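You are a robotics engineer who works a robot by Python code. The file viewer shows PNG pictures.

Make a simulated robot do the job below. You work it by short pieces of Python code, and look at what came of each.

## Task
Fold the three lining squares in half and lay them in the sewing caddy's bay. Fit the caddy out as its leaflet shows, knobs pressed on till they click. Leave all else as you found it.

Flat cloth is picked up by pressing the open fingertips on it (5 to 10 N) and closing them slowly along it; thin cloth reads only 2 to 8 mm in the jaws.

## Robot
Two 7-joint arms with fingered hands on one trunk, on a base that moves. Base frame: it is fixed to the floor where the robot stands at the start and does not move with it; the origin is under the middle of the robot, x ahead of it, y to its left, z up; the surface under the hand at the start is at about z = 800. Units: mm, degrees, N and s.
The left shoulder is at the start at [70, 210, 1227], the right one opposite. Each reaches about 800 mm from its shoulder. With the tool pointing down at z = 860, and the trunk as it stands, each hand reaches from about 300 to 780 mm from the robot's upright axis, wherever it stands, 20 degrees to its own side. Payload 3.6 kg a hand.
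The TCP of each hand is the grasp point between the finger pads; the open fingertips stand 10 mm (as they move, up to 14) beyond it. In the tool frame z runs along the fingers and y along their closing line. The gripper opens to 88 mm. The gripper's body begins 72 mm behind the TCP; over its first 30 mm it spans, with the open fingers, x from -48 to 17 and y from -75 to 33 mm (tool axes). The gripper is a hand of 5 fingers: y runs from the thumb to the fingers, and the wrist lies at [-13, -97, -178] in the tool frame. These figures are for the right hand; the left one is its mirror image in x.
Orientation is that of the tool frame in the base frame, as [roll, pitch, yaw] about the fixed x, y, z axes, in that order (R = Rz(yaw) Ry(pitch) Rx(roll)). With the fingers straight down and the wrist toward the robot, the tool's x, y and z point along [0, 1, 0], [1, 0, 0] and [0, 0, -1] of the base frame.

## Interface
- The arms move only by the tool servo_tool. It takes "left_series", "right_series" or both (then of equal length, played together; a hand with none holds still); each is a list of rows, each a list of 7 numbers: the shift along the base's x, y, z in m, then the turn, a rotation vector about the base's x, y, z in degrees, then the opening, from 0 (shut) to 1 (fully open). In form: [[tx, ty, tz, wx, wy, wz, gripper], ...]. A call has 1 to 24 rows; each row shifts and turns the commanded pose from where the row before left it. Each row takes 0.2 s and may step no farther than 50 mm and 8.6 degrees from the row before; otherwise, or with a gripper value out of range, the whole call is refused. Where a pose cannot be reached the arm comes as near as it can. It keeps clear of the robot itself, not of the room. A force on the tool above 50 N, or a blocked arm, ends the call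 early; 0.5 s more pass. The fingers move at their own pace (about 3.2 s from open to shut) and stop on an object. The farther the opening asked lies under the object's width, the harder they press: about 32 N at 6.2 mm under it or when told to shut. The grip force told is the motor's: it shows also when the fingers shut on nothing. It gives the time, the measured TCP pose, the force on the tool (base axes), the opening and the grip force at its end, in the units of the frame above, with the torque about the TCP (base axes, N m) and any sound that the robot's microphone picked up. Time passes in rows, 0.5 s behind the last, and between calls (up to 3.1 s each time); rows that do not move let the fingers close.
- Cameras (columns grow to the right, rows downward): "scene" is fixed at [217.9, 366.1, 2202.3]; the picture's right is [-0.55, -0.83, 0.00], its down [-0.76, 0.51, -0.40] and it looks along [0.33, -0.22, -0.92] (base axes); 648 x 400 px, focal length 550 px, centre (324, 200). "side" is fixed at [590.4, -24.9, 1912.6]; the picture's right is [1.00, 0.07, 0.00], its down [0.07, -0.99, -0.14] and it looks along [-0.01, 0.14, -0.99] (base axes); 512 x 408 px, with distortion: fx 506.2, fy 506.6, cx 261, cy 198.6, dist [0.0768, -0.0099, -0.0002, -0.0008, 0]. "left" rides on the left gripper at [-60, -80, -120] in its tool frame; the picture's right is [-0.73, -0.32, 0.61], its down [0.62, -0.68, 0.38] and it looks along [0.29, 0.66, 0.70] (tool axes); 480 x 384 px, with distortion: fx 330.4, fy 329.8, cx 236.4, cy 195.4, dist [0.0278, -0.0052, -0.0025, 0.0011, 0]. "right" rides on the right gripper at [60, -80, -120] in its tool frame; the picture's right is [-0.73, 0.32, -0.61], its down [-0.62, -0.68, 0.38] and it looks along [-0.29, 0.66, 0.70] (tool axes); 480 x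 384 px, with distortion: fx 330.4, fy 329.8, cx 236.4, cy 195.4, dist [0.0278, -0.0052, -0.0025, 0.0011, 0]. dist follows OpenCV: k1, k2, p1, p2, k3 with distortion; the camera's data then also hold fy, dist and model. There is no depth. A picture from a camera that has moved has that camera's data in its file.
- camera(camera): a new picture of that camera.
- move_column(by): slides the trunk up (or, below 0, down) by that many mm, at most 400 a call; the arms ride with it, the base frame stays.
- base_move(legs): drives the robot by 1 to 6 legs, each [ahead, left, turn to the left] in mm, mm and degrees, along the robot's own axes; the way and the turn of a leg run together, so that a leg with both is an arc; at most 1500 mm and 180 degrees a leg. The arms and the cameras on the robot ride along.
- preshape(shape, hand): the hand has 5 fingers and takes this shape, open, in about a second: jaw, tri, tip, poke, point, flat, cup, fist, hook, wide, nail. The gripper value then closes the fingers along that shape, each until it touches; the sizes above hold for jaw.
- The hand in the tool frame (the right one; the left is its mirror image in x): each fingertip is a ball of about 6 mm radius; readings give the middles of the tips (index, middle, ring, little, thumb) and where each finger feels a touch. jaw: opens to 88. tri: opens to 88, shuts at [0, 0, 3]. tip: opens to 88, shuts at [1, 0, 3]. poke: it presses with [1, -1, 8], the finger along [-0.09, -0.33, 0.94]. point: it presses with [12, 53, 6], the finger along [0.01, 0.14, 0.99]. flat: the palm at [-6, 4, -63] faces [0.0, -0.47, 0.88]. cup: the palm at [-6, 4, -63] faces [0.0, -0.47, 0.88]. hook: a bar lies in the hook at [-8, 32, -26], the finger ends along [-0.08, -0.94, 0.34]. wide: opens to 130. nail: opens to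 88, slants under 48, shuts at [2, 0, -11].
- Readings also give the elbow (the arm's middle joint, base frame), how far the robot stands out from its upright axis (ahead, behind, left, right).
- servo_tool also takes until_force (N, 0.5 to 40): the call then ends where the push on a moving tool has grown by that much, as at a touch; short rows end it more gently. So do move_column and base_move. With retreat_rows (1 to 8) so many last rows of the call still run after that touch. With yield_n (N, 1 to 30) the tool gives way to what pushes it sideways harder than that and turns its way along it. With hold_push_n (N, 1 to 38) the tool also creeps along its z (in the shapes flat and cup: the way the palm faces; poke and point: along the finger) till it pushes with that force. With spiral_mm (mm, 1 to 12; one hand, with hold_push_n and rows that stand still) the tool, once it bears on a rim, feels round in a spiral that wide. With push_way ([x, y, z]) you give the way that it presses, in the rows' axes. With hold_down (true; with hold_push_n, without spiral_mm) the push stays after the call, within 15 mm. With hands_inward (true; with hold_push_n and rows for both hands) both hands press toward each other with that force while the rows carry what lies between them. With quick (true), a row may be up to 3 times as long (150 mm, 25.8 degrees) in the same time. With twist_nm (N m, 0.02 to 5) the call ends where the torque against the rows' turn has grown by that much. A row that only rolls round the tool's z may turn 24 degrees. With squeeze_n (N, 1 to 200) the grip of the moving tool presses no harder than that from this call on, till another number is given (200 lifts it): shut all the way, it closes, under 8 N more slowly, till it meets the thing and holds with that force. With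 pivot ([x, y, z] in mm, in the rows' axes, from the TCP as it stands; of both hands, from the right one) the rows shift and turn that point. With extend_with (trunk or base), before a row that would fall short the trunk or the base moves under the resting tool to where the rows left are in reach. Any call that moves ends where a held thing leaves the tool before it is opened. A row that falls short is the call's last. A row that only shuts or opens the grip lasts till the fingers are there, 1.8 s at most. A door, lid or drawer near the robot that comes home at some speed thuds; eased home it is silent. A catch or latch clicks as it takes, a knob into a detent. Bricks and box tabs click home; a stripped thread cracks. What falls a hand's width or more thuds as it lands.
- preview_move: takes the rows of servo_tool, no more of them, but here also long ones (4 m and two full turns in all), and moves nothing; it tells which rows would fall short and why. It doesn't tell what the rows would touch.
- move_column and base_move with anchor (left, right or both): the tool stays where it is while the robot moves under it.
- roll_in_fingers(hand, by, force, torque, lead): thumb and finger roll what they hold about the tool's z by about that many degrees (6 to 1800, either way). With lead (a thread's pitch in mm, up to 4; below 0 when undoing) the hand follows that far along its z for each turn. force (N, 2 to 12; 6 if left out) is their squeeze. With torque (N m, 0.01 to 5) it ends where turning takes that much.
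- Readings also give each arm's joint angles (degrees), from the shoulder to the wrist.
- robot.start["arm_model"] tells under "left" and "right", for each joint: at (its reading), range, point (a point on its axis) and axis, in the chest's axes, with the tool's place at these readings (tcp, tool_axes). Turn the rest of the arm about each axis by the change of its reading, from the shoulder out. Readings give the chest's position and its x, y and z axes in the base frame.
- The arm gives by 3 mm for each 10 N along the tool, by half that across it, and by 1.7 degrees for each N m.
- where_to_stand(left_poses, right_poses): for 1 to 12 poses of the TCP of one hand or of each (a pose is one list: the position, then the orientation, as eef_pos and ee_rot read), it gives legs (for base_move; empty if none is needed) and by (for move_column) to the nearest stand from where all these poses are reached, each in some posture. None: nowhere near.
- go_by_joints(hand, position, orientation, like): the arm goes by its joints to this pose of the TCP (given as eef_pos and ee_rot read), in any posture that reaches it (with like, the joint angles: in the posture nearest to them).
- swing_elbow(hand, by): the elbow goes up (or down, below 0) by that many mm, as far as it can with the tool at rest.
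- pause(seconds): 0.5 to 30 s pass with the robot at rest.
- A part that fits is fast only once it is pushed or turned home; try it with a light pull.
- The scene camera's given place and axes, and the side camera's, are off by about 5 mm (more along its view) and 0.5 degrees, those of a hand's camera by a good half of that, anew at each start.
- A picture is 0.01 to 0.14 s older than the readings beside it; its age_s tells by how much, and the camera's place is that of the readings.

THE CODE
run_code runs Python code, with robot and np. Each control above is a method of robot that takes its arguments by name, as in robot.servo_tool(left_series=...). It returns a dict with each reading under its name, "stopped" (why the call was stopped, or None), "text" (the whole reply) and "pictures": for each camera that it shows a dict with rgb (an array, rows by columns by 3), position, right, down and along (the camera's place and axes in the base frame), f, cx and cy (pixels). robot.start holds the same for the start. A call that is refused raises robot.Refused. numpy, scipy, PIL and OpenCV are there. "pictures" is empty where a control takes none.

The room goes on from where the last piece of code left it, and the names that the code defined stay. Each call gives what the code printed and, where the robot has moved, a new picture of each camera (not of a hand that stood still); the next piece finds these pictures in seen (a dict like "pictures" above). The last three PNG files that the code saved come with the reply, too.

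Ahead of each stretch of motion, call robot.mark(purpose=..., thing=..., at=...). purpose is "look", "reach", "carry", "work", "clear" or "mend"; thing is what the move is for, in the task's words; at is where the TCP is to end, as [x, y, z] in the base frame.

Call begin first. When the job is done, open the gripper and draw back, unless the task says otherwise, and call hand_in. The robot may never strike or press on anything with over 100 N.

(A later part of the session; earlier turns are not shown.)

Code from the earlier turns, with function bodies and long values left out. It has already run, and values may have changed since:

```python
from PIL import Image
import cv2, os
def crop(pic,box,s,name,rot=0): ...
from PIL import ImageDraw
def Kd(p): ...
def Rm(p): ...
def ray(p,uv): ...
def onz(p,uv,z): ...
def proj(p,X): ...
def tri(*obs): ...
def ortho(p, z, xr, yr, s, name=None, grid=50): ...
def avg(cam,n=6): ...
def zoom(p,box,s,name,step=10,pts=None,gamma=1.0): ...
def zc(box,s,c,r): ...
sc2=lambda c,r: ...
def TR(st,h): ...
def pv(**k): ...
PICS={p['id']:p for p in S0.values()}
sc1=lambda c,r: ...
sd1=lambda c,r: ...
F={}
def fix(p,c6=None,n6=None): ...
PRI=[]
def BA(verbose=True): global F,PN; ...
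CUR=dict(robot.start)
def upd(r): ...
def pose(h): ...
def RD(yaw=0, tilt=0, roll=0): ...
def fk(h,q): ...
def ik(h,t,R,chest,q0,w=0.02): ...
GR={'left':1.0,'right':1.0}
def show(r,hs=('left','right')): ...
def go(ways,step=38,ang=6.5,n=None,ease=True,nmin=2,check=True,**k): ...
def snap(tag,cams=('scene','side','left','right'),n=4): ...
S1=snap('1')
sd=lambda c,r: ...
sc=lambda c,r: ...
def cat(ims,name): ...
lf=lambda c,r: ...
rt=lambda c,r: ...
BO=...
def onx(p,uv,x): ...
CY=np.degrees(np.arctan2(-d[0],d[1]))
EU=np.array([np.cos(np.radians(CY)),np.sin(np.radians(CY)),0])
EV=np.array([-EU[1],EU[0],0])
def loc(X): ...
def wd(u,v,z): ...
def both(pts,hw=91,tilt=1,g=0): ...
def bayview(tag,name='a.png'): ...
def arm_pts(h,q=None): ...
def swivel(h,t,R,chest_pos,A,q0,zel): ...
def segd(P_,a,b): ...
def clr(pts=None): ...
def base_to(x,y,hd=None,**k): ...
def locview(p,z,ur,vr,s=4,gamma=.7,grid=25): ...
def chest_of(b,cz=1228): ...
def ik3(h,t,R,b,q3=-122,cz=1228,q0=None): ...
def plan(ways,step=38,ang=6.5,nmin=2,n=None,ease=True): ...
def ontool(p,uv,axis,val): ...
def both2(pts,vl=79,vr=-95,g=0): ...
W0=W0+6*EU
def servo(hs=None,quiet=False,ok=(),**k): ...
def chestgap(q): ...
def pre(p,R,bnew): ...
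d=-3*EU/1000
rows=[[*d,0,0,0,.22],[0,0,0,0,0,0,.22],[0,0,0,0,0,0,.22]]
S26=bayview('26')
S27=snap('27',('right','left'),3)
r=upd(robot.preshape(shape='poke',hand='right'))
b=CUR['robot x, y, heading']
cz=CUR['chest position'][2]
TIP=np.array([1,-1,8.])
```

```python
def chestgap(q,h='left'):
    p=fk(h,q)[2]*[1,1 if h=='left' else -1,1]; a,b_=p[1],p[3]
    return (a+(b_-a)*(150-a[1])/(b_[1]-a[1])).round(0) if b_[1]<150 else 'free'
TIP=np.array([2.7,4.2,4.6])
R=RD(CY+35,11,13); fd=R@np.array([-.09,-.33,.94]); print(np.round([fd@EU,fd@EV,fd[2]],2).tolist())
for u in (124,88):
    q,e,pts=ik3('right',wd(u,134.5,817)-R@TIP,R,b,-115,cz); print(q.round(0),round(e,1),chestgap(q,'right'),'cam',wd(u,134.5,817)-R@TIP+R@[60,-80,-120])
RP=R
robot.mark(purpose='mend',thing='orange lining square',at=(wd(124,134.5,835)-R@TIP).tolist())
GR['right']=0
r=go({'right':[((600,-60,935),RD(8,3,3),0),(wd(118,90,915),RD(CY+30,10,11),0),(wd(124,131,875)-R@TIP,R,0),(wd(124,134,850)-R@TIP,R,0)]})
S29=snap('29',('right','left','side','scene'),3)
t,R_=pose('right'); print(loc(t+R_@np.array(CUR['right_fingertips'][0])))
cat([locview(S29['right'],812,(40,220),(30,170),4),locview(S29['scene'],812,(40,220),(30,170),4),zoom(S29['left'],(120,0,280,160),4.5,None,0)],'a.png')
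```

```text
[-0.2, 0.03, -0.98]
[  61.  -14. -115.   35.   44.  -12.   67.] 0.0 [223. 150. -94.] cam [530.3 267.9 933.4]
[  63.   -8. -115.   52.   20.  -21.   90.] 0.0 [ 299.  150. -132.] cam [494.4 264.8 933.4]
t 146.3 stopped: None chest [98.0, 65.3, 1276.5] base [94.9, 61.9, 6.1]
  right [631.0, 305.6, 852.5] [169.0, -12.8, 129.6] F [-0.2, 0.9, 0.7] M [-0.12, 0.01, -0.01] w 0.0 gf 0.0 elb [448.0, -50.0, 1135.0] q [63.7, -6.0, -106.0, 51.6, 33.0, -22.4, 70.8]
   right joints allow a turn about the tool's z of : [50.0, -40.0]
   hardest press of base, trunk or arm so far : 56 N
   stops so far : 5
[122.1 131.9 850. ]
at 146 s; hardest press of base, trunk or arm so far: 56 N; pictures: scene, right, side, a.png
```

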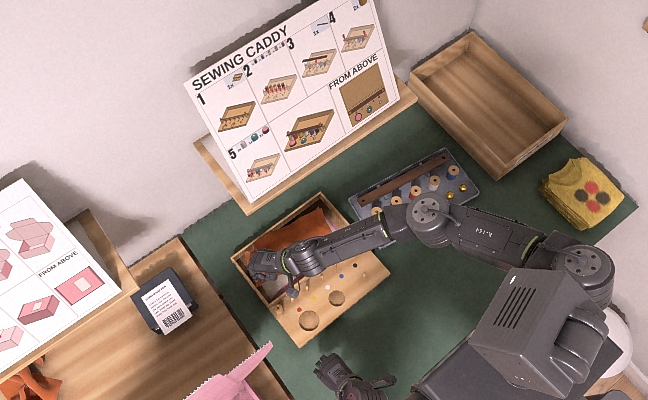

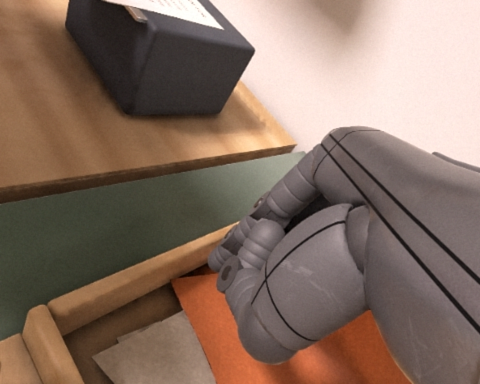

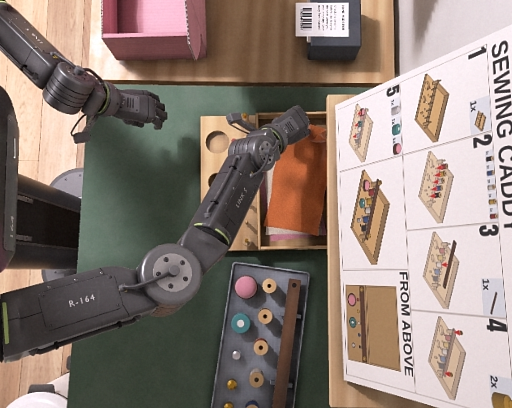

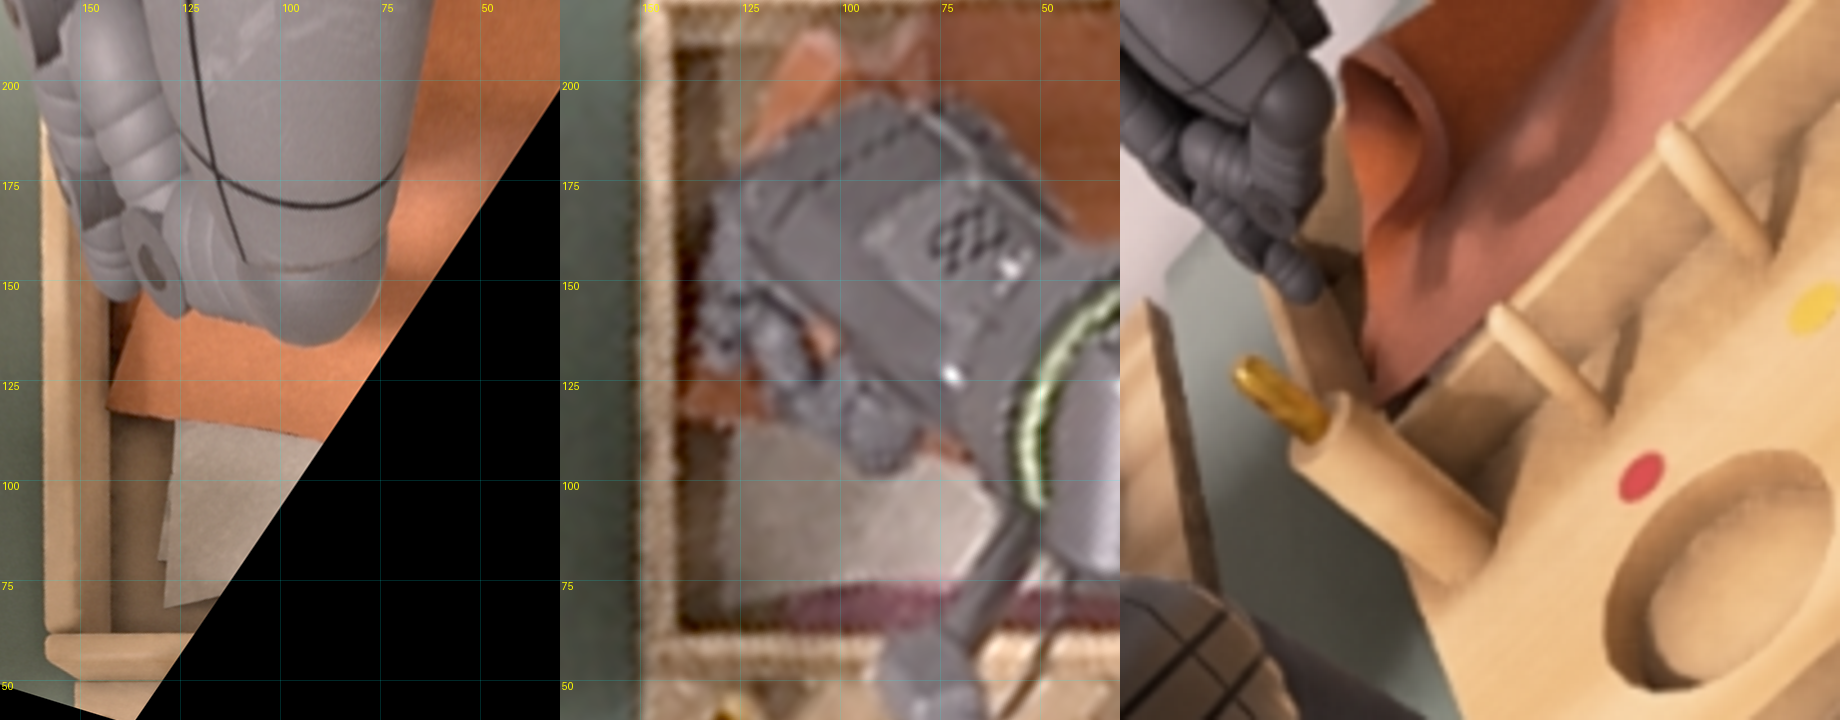

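```python
t,R=pose('right'); tip=np.array(CUR['right_fingertips'][0]); print(tip)
robot.mark(purpose='mend',thing='orange lining square',at=(wd(97,134.5,817)-R@tip).tolist())
r=go({'right':[(wd(135,134,826)-R@tip,None,0)]},step=12)
r=servo(right_series=[[0,0,-.002,0,0,0,0]]*8,until_force=3)
t,R=pose('right'); print(loc(t+R@np.array(CUR['right_fingertips'][0])))
d=(-38/7*EU+0.1*EV)/1000
r=servo(right_series=[[*d,0,0,0,0]]*7,hold_push_n=2.5,push_way=[0,0,-1])
t,R=pose('right'); print(loc(t+R@np.array(CUR['right_fingertips'][0])))
S30=snap('30',('right','left','side','scene'),3)
cat([locview(S30['right'],812,(40,220),(30,170),4),locview(S30['scene'],812,(40,220),(30,170),4),zoom(S30['left'],(120,0,280,160),4.5,None,0)],'a.png')
```

```text
[2.1 1.3 3.3]
t 147.6 stopped: None chest [98.0, 65.5, 1275.8] base [94.9, 61.9, 6.1]
  right [643.9, 308.7, 828.3] [169.0, -12.8, 129.7] F [0.3, -0.5, 0.4] M [0.04, 0.04, 0.09] w 0.0 gf 0.1 elb [428.0, -22.0, 1121.0] q [59.6, -11.6, -104.4, 36.9, 44.4, -15.7, 55.4]
   right joints allow a turn about the tool's z of : [30.0, 0.0]
   hardest press of base, trunk or arm so far : 56 N
   stops so far : 5
t 149.7 stopped: stopped in row 8 (right hand): the force on the tool changed by as much as was asked; the commanded pose now lies on the row's line, as far along as the tool got chest [97.9, 65.5, 1275.8] base [94.9, 61.9, 6.1]
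  right [644.7, 308.5, 817.7] [169.0, -12.8, 129.6] F [0.1, 0.3, 2.0] M [0.02, 0.02, 0.07] w 0.0 gf 0.0 elb [414.0, -13.0, 1108.0] q [55.3, -13.5, -95.5, 31.3, 47.8, -15.3, 41.2]
   right joints allow a turn about the tool's z of : [20.0, 0.0]
   hardest press of base, trunk or arm so far : 56 N
   stops so far : 5
   stopped in row 8 (right hand) : the force on the tool changed by as much as was asked; the commanded pose now lies on the row's line, as far along as the tool got
[135.2 132.5 815.5]
t 151.8 stopped: None chest [97.5, 65.1, 1275.9] base [94.9, 61.9, 6.1]
  right [606.5, 304.8, 817.2] [169.0, -12.7, 129.5] F [1.1, -0.8, 3.1] M [0.15, 0.0, 0.11] w 0.0 gf 0.1 elb [413.0, -54.0, 1082.0] q [50.0, -5.7, -88.0, 50.3, 22.7, -25.5, 57.2]
   right joints allow a turn about the tool's z of : [30.0, -10.0]
   hardest press of base, trunk or arm so far : 56 N
   stops so far : 5
[ 97.1 132.  816.6]
at 152 s; hardest press of base, trunk or arm so far: 56 N; pictures: scene, right, side, a.png
```

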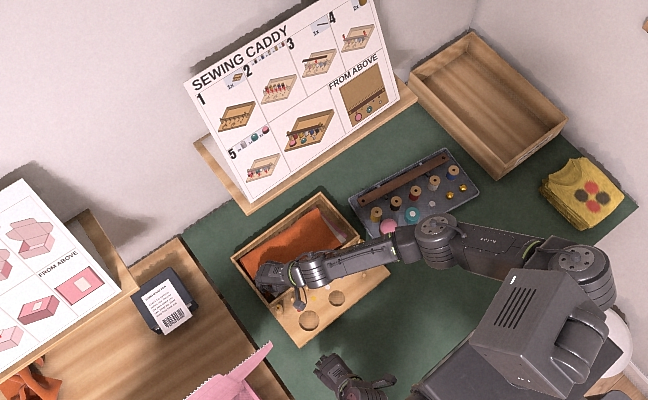

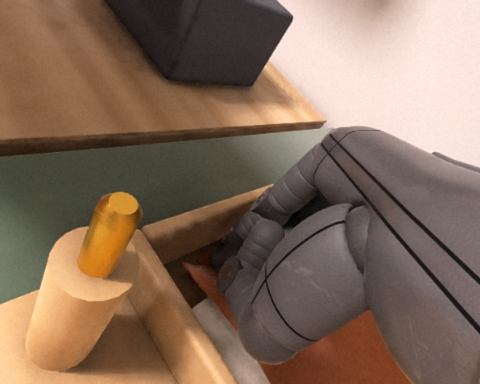

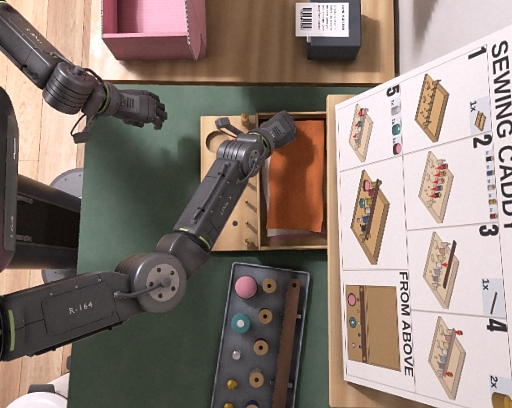

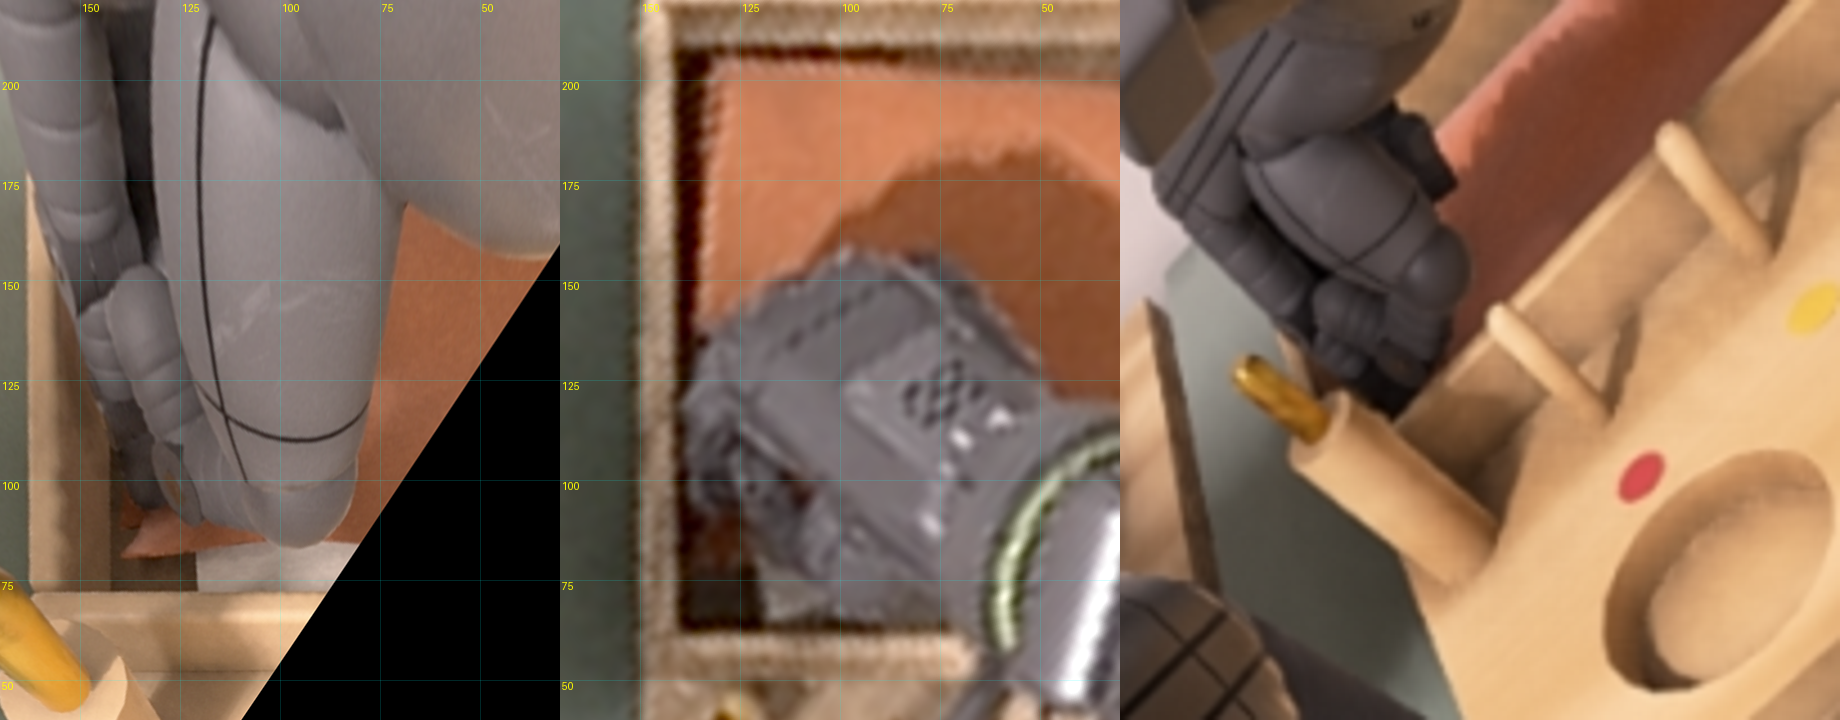

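```python
t,R=pose('right')
robot.mark(purpose='clear',thing='orange lining square',at=[540,70,945])
r=go({'right':[(t+[1,-1,45],None,0),((585,215,925),RD(CY+22,6,6),0),((530,70,945),RD(CY,0,0),0)]})
robot.mark(purpose='reach',thing='red spool',at=[604,-177,842])
r=upd(robot.preshape(shape='tri',hand='right')); GR['right']=1.0; show(r,('right',)); print(CUR['right_fingertips'])
S31=bayview('31'); S31.update(snap('31',('right','left'),4))
locview(S31['right'],818,(-70,230),(-160,160),4).save('b.png')
```

```text
t 155.1 stopped: None chest [97.9, 64.4, 1275.3] base [94.9, 61.9, 6.1]
  right [529.1, 71.3, 944.9] [-179.9, -0.1, 94.8] F [0.5, -0.3, -0.1] M [0.04, 0.07, 0.05] w 0.0 gf 0.2 elb [482.0, -219.0, 1229.0] q [83.2, 26.2, -114.1, 121.5, 33.0, -81.2, 110.8]
   right joints allow a turn about the tool's z of : [90.0, -70.0]
   hardest press of base, trunk or arm so far : 56 N
   stops so far : 5
t 156.0 stopped: None chest [97.9, 64.3, 1275.3] base [94.9, 61.9, 6.1]
  right [529.1, 71.2, 944.8] [-179.9, -0.1, 94.8] F [0.4, -0.3, 0.2] M [0.02, 0.06, 0.04] w 81.3 gf 0.0 elb [482.0, -219.0, 1229.0] q [83.1, 26.2, -114.1, 121.5, 33.0, -81.2, 110.8]
   hardest press of base, trunk or arm so far : 56 N
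   stops so far : 5
[[5.9, 43.8, 4.4], [-7.7, 45.3, 4.1], [-21.2, -5.4, -46.6], [-30.8, -6.9, -51.2], [0.5, -46.9, 1.5]]
at 156 s; hardest press of base, trunk or arm so far: 56 N; pictures: scene, right, side, a.png, b.png
```

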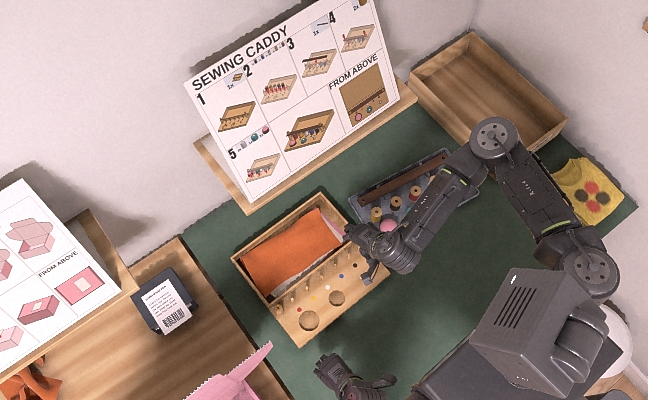

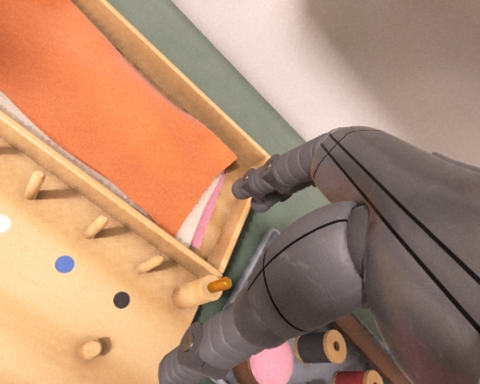

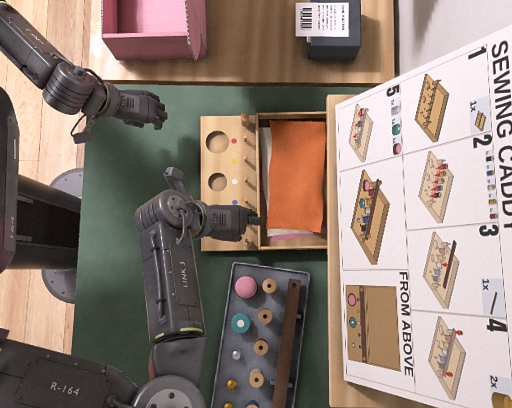

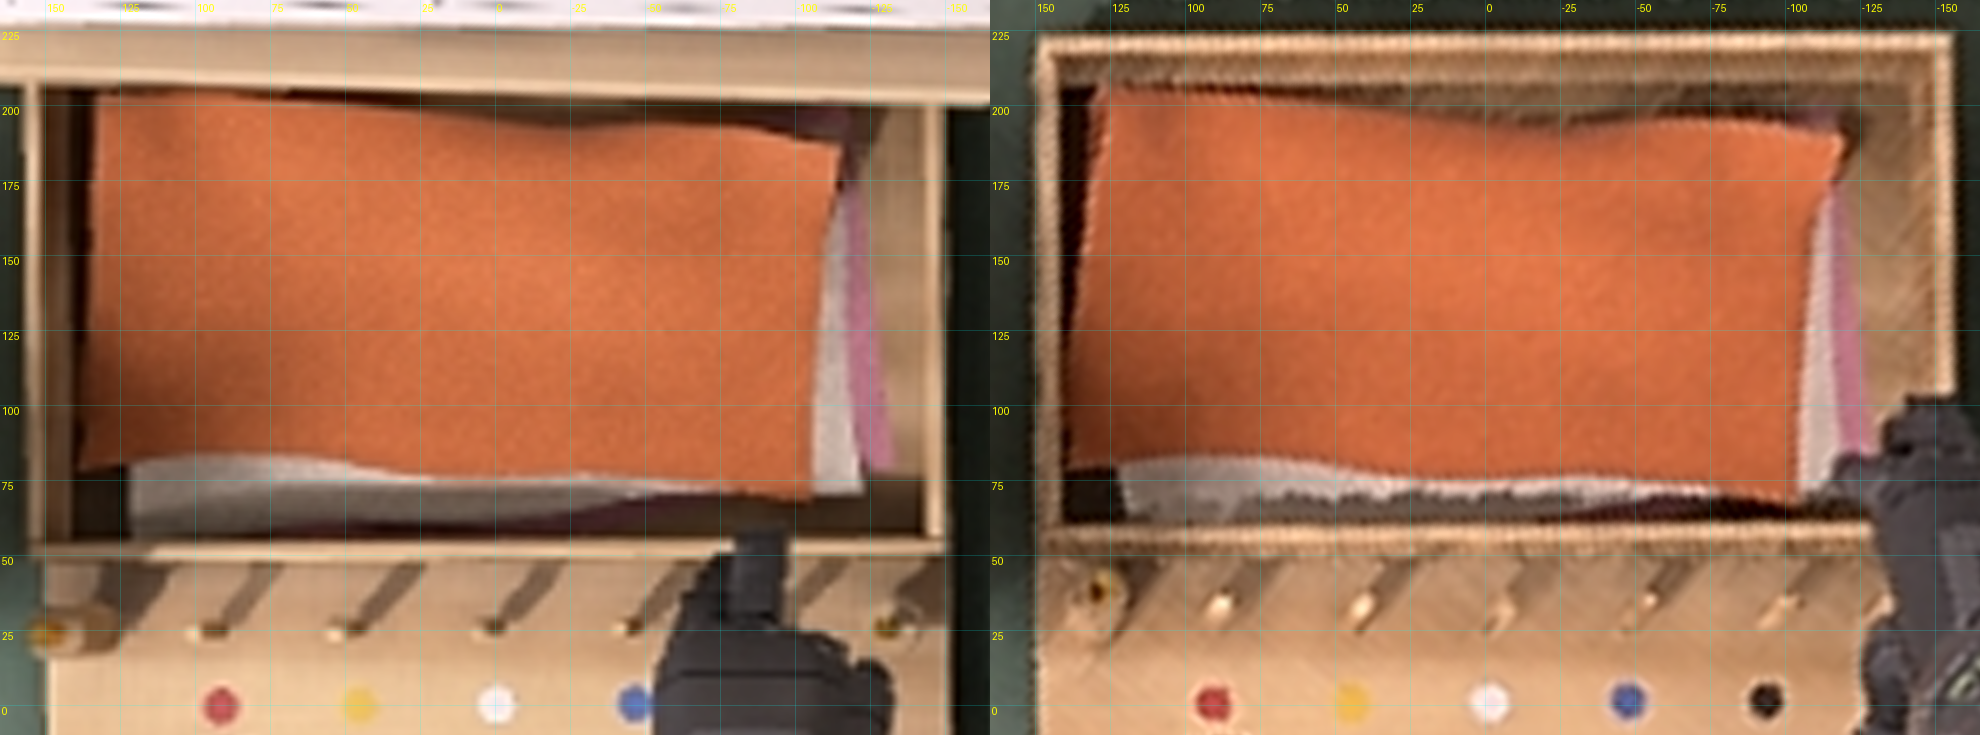

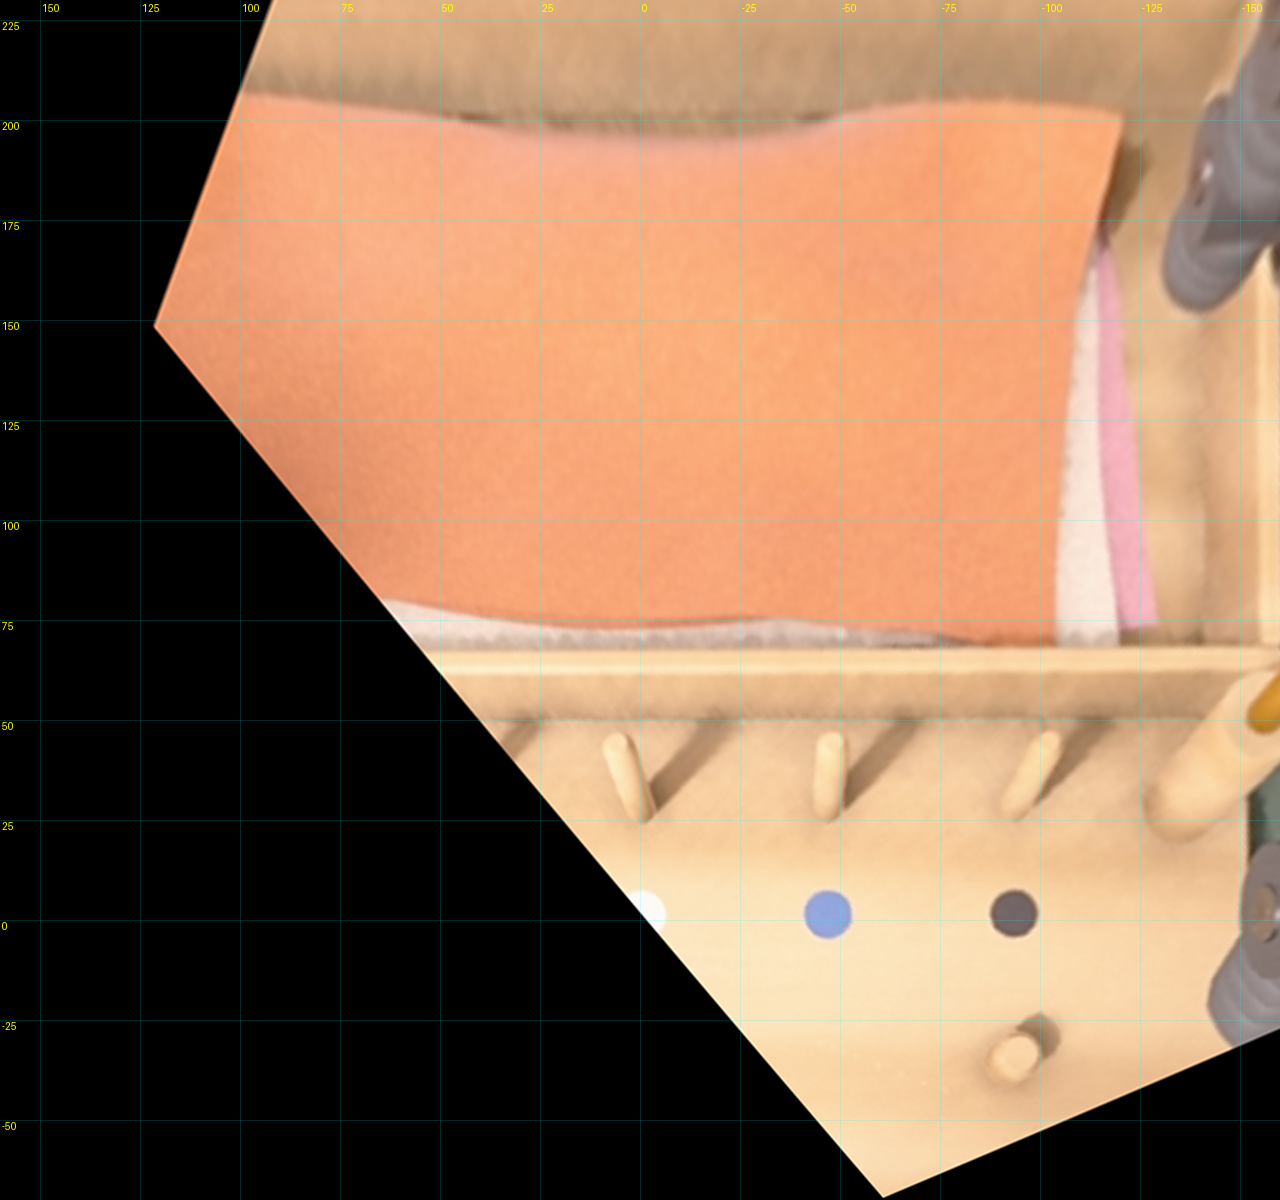

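```python
from scipy.optimize import minimize
from scipy.ndimage import map_coordinates, gaussian_filter
def ring(p,q,c,r,n=48,d=0.7,arcs=None):
    a=np.linspace(0,2*np.pi,n,endpoint=False); e=np.c_[np.cos(a),np.sin(a),0*a]
    if '_g' not in p: p['_g']=[gaussian_filter(p['rgb'][...,k].astype(float),0.5) for k in range(3)]
    out=[]
    for rr in (r-d,r+d):
        uv=proj(q,c+rr*e); out.append(np.array([map_coordinates(g,[uv[:,1],uv[:,0]],order=1,mode='nearest') for g in p['_g']]).T)
    return out[0]-out[1]
def fitc(p,c0,r0,win=3,fixr=False,d=None,q=None):
    q=q or fix(p); c0=np.array(c0,float)
    px=np.linalg.norm(c0-q['position'])/q['f']; d=d or max(0.6,px*.8)
    sc=lambda x:-np.sqrt(np.linalg.norm(ring(p,q,c0+[x[0],x[1],0],r0 if fixr else x[2],d=d),axis=1)+1).mean()+0.05*(x[2]-r0)**2
    g=np.arange(-win,win+.01,max(.6,d*.8)); best=min(((sc([a,b,r0]),a,b) for a in g for b in g))
    s=minimize(sc,[best[1],best[2],r0],method='Nelder-Mead',options=dict(xatol=.02,fatol=1e-4,initial_simplex=np.array([best[1],best[2],r0])+np.r_[np.zeros((1,3)),np.eye(3)*.4]))
    c=c0+[s.x[0],s.x[1],0]; return c,s.x[2],-s.fun,proj(q,c)[0]
def patch(p,c,half=20,s=5,circ=(),gamma=.8,q=None):
    q=q or fix(p); g=np.arange(half,-half,-1/s); Y,X=np.meshgrid(g,g)
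    uv=proj(q,np.c_[X.ravel()+c[0],Y.ravel()+c[1],np.full(X.size,c[2])]).astype(np.float32)
    rgb=(255*(p['rgb']/255.)**gamma).astype(np.uint8)
    im=Image.fromarray(cv2.remap(rgb,uv[:,0].reshape(X.shape),uv[:,1].reshape(X.shape),cv2.INTER_CUBIC)); d=ImageDraw.Draw(im,'RGBA'); m=half*s
    for r in circ:
        for a in range(0,360,30): d.arc([m-r*s,m-r*s,m+r*s,m+r*s],a,a+12,fill=(0,255,0,255))
    d.line([(m-3,m),(m+3,m)],fill=(0,255,0,255)); d.line([(m,m-3),(m,m+3)],fill=(0,255,0,255))
    return im
def sheet(ims,name,cols=8):
    w=max(i.width for i in ims);h=max(i.height for i in ims); o=Image.new('RGB',(w*cols,h*((len(ims)+cols-1)//cols)))
    for k,i in enumerate(ims): o.paste(i,(w*(k%cols),h*(k//cols)))
    o.save(name)
F['spB']=onz(fix(S1['scene']),[b for b in BO if b[1]=='spB'][0][2],846.5)
for k,v in (('red',92),('yellow',46),('white',0),('blue',-46),('black',-92)): F[k+'C']=wd(0,v,820.9)
RAD=dict(spY=4,spK=4,spR=4,spW=4,spB=4,barL=4.7,barR=4.7,tape=8,redC=6,yellowC=6,whiteC=6,blueC=6,blackC=6)
todo={'right19':'spY spK spR spW tape barL','left19':'spY spK spR tape barL','right26':'spK spR tape barL','right27':'spK spR tape barL spB','right23':'spY spK spR tape blackC','left23':'spY spK tape redC','right20':'spB','left20':'spW spB',
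'right31':'blueC blackC spK','left26':'redC yellowC whiteC blueC blackC','left31':'redC yellowC whiteC','side26':'redC yellowC whiteC blueC blackC','scene26':'redC yellowC whiteC blueC blackC'}
NEW=[];ims=[]
for pid,ns in todo.items():
    for n in ns.split():
        p=PICS[pid]; c,r,s,uv=fitc(p,F[n],RAD[n]); NEW.append((pid,n,tuple(uv),.35))
        im=patch(p,c,11,8,(r,)); ImageDraw.Draw(im).text((2,2),'%s %s r%.1f\n%s'%(pid,n,r,(c-F[n])[:2]),fill=(255,255,0)); ims.append(im)
sheet(ims,'a.png',10)
```

```text
at 156 s; hardest press of base, trunk or arm so far: 56 N; pictures: a.png
```

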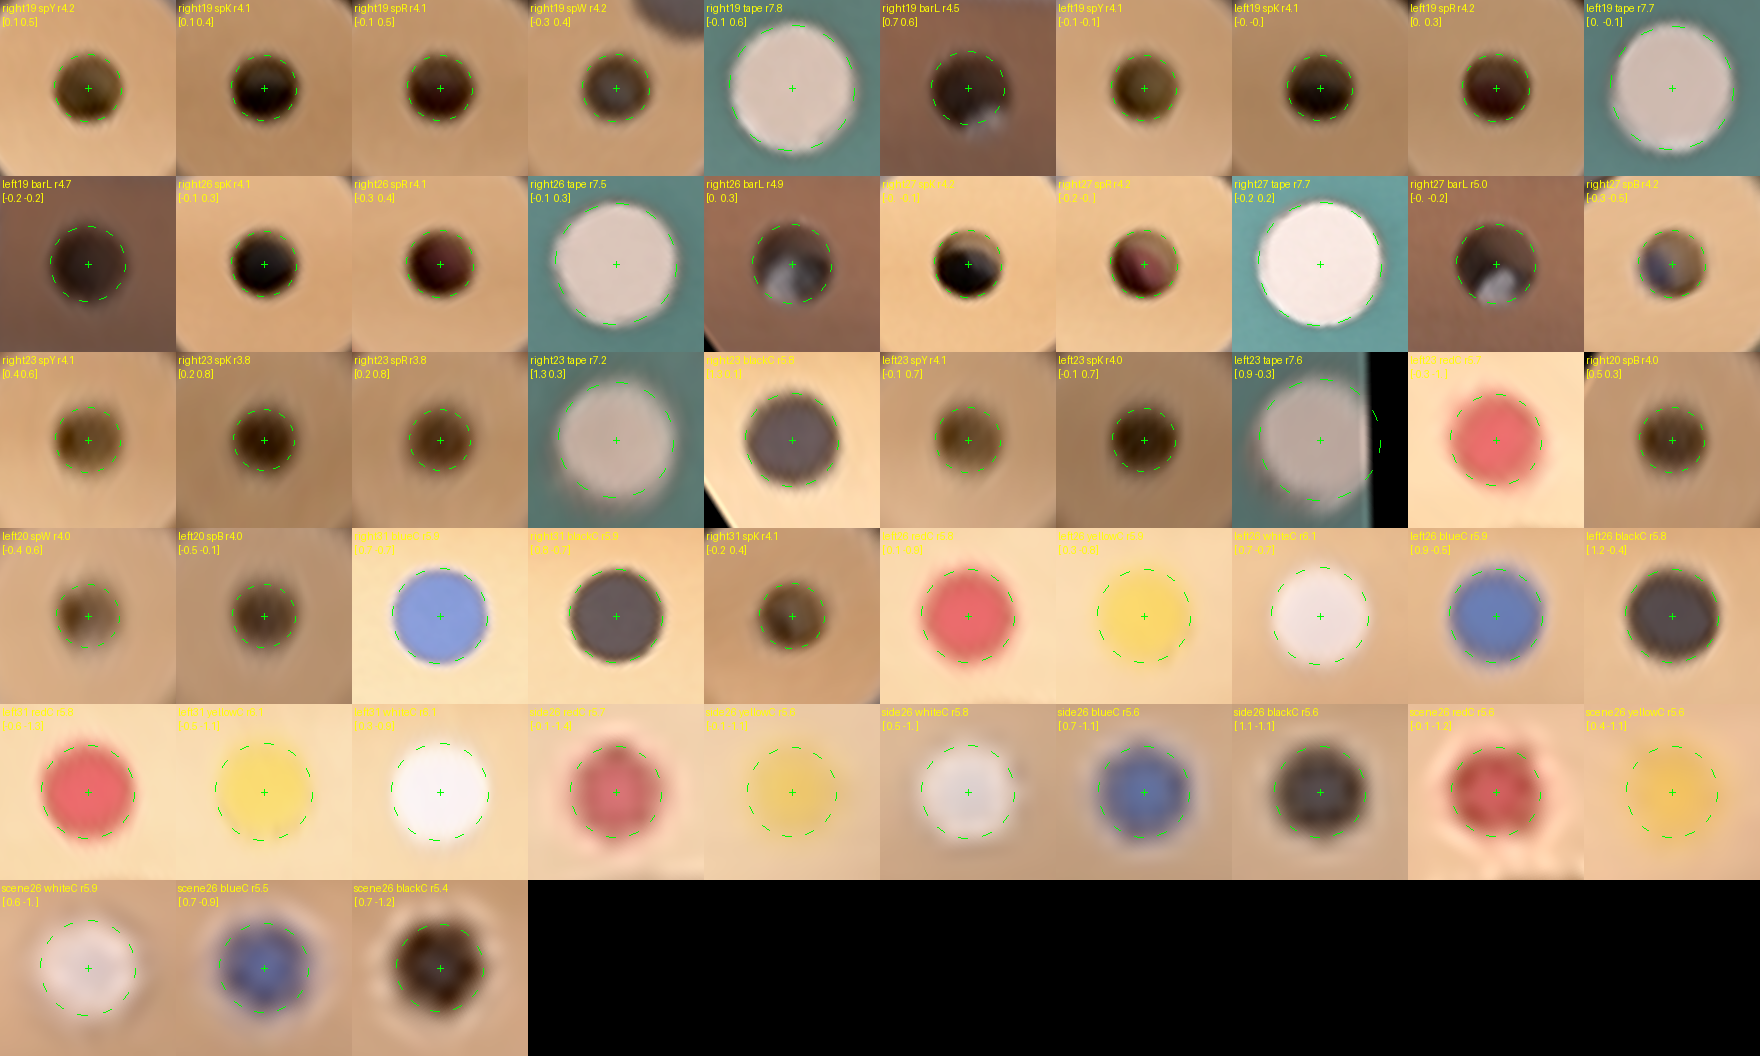

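```python
import time
BO+=[b_ for b_ in NEW if (b_[0],b_[1]) not in (('left23','tape'),('right19','barL'))]
PRI.append(lambda X:[(X[k+'C'][2]-X['red'][2])/0.2 for k in('red','yellow','white','blue','black')])
t0=time.time(); X=BA(); print(time.time()-t0)
for k in RAD: print(k,X[k])
def set_caddy(P5):
    global W0,EU,EV,CY
    P5=np.array(P5); d=np.array([92,46,0,-46,-92.])@(P5-P5.mean(0)); CY=np.degrees(np.arctan2(-d[0],d[1]))
    EU=np.array([np.cos(np.radians(CY)),np.sin(np.radians(CY)),0]); EV=np.array([-EU[1],EU[0],0]); W0=P5.mean(0)*[1,1,0]
set_caddy([F[k+'C'] for k in('red','yellow','white','blue','black')]); print(CY,W0,[loc(F[k+'C']) for k in('red','black')])
cat([zoom(S31['right'],(0,140,250,380),4,None,20),zoom(S30['right'],(10,180,170,384),4.5,None,20)],'a.png')
zoom(S31['left'],(130,0,400,170),6,'b.png',20)
zoom(S27['right'],(0,60,345,384),4,'c.png',20,gamma=.8)
```

```text
cost 15.017000382288305 422
scene [-2.36, -0.9, 4.88, 0.06, 0.26, -0.25]
side [-0.09, -0.24, -5.81, -0.05, -0.17, 0.29]
left [0.26, -1.21, 1.71, -0.22, 0.06, 0.03]
right [0.59, -1.1, 2.35, 0.14, -0.05, 0.12]
4.027266502380371
spY [612.5 -52.4 846.5]
spK [ 608.1 -114.6  846.7]
spR [ 603.9 -176.9  846.6]
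spW [ 599.4 -239.2  846.8]
spB [ 595.4 -301.5  846.5]
barL [665.7 -47.8 824.4]
barR [ 648.8 -313.5  823.5]
tape [ 558.3 -133.7  833.6]
redC [512.7 257.5 820.7]
yellowC [516.7 211.7 820.7]
whiteC [521.2 166.  820.7]
blueC [525.2 120.2 820.7]
blackC [529.3  74.5 820.7]
5.209399375615778 [521.1 166.    0. ] [array([  0. ,  91.8, 820.7]), array([ -0. , -91.9, 820.7])]
at 156 s; hardest press of base, trunk or arm so far: 56 N; pictures: a.png, b.png, c.png
```

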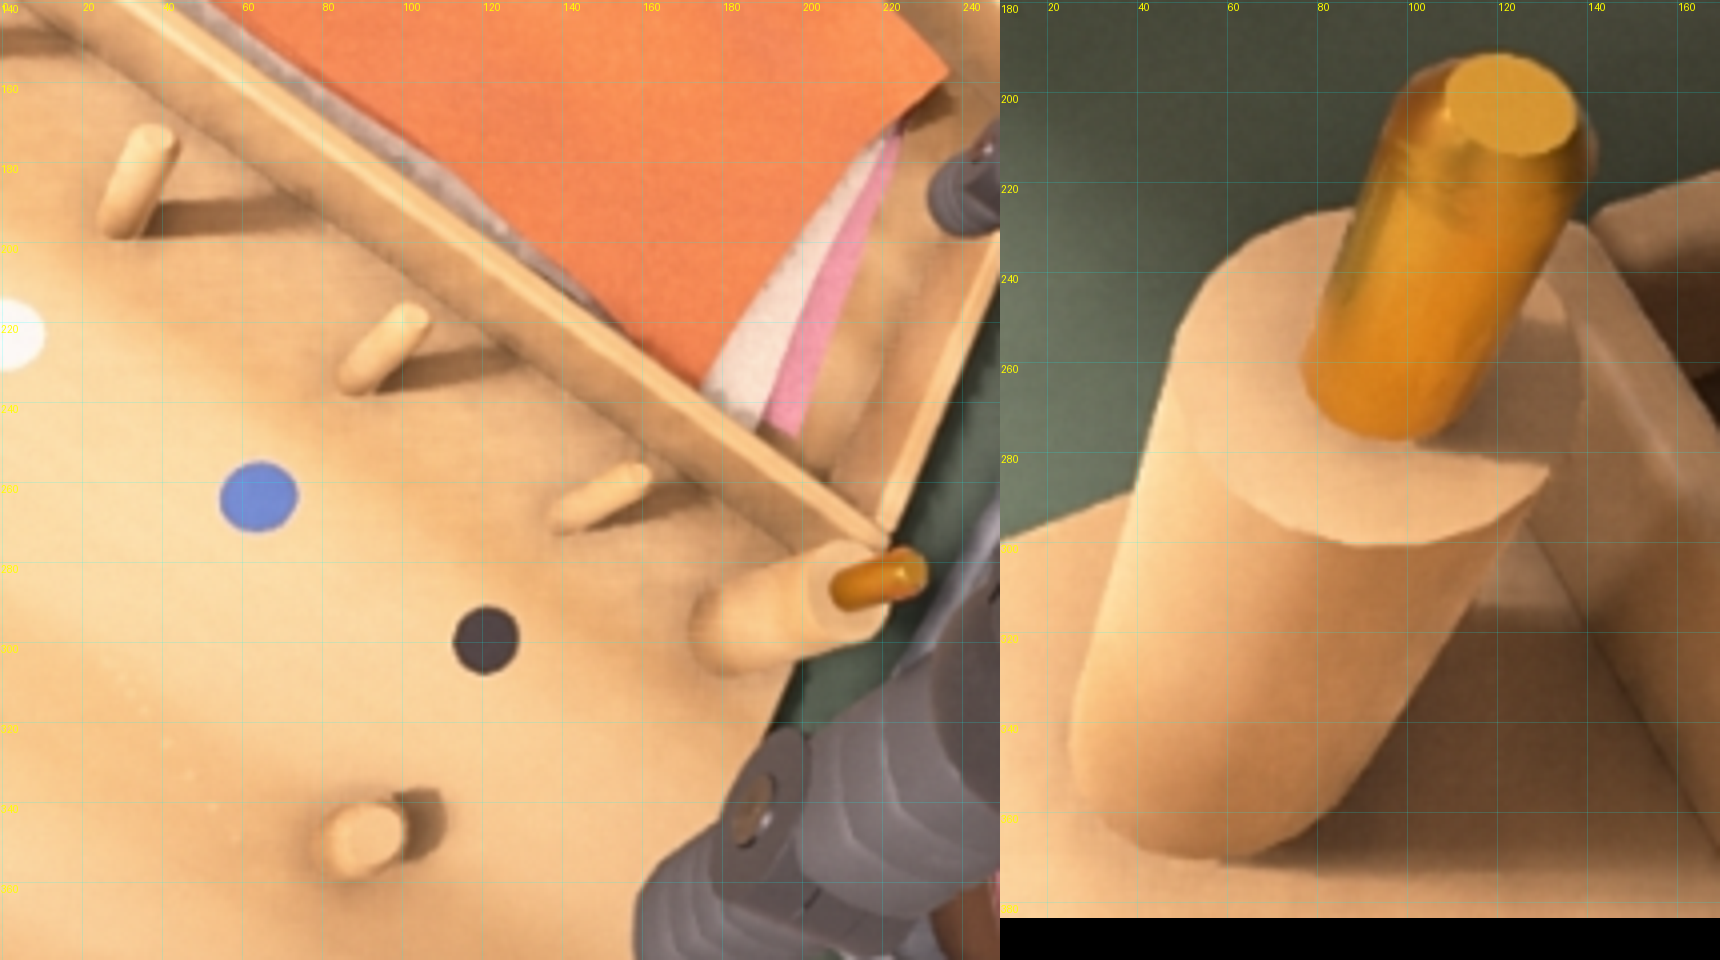

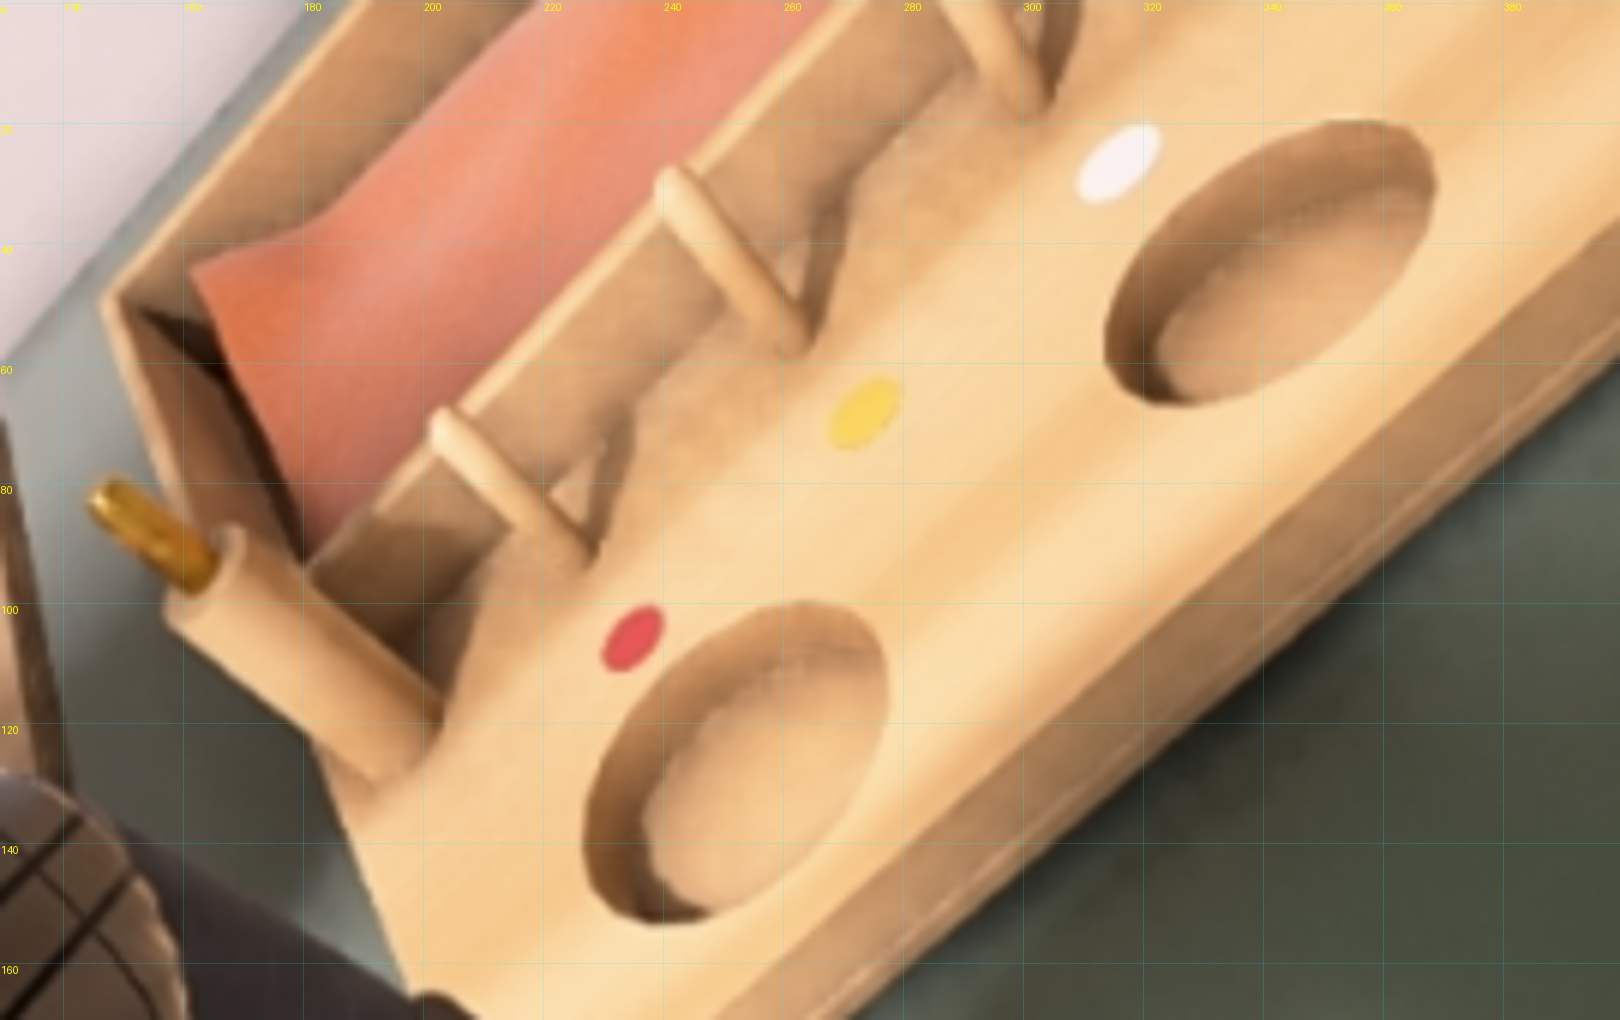

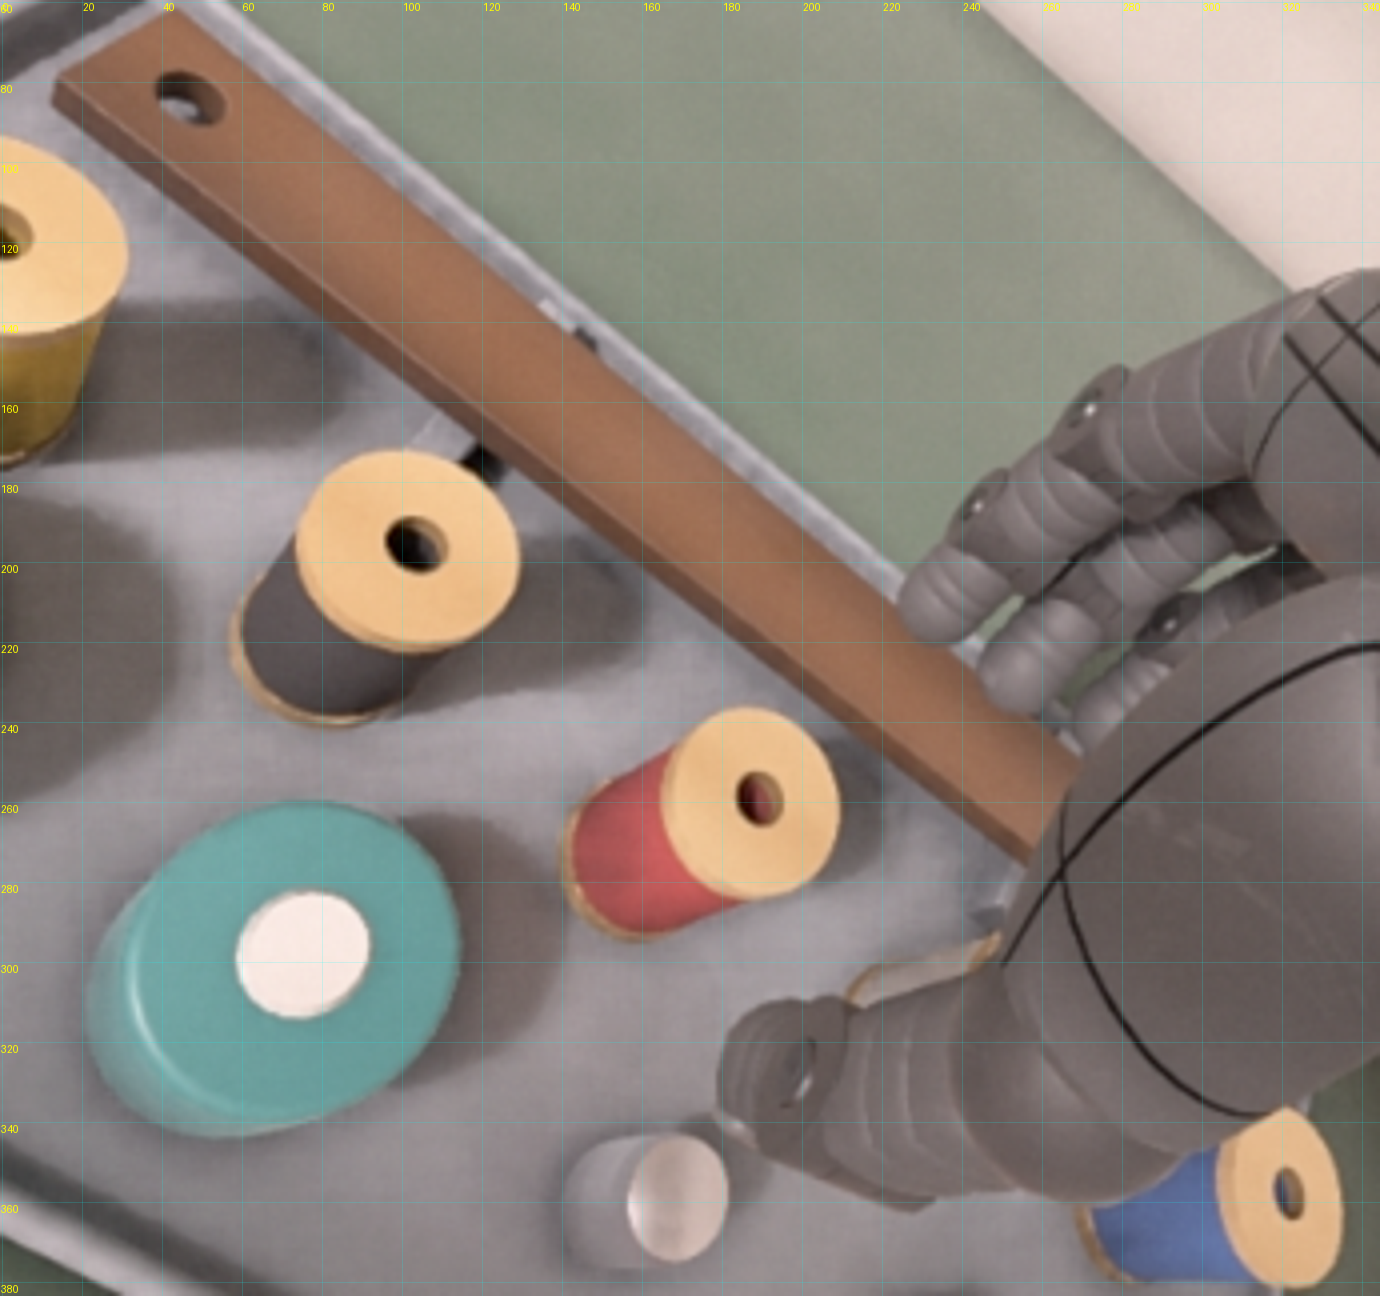

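```python
snap('32',['scene','side','right','left'],1)
a=Image.fromarray(PICS['scene32']['rgb']).resize((1296,800),Image.BICUBIC); a.save('a.png')
b=Image.fromarray(PICS['side32']['rgb']).resize((1280,1020),Image.BICUBIC); b.save('b.png')
cat([Image.fromarray(PICS['left32']['rgb']).resize((840,672),Image.BICUBIC),Image.fromarray(PICS['right32']['rgb']).resize((840,672),Image.BICUBIC)],'c.png')
```

```text
at 156 s; hardest press of base, trunk or arm so far: 56 N; pictures: a.png, b.png, c.png
```

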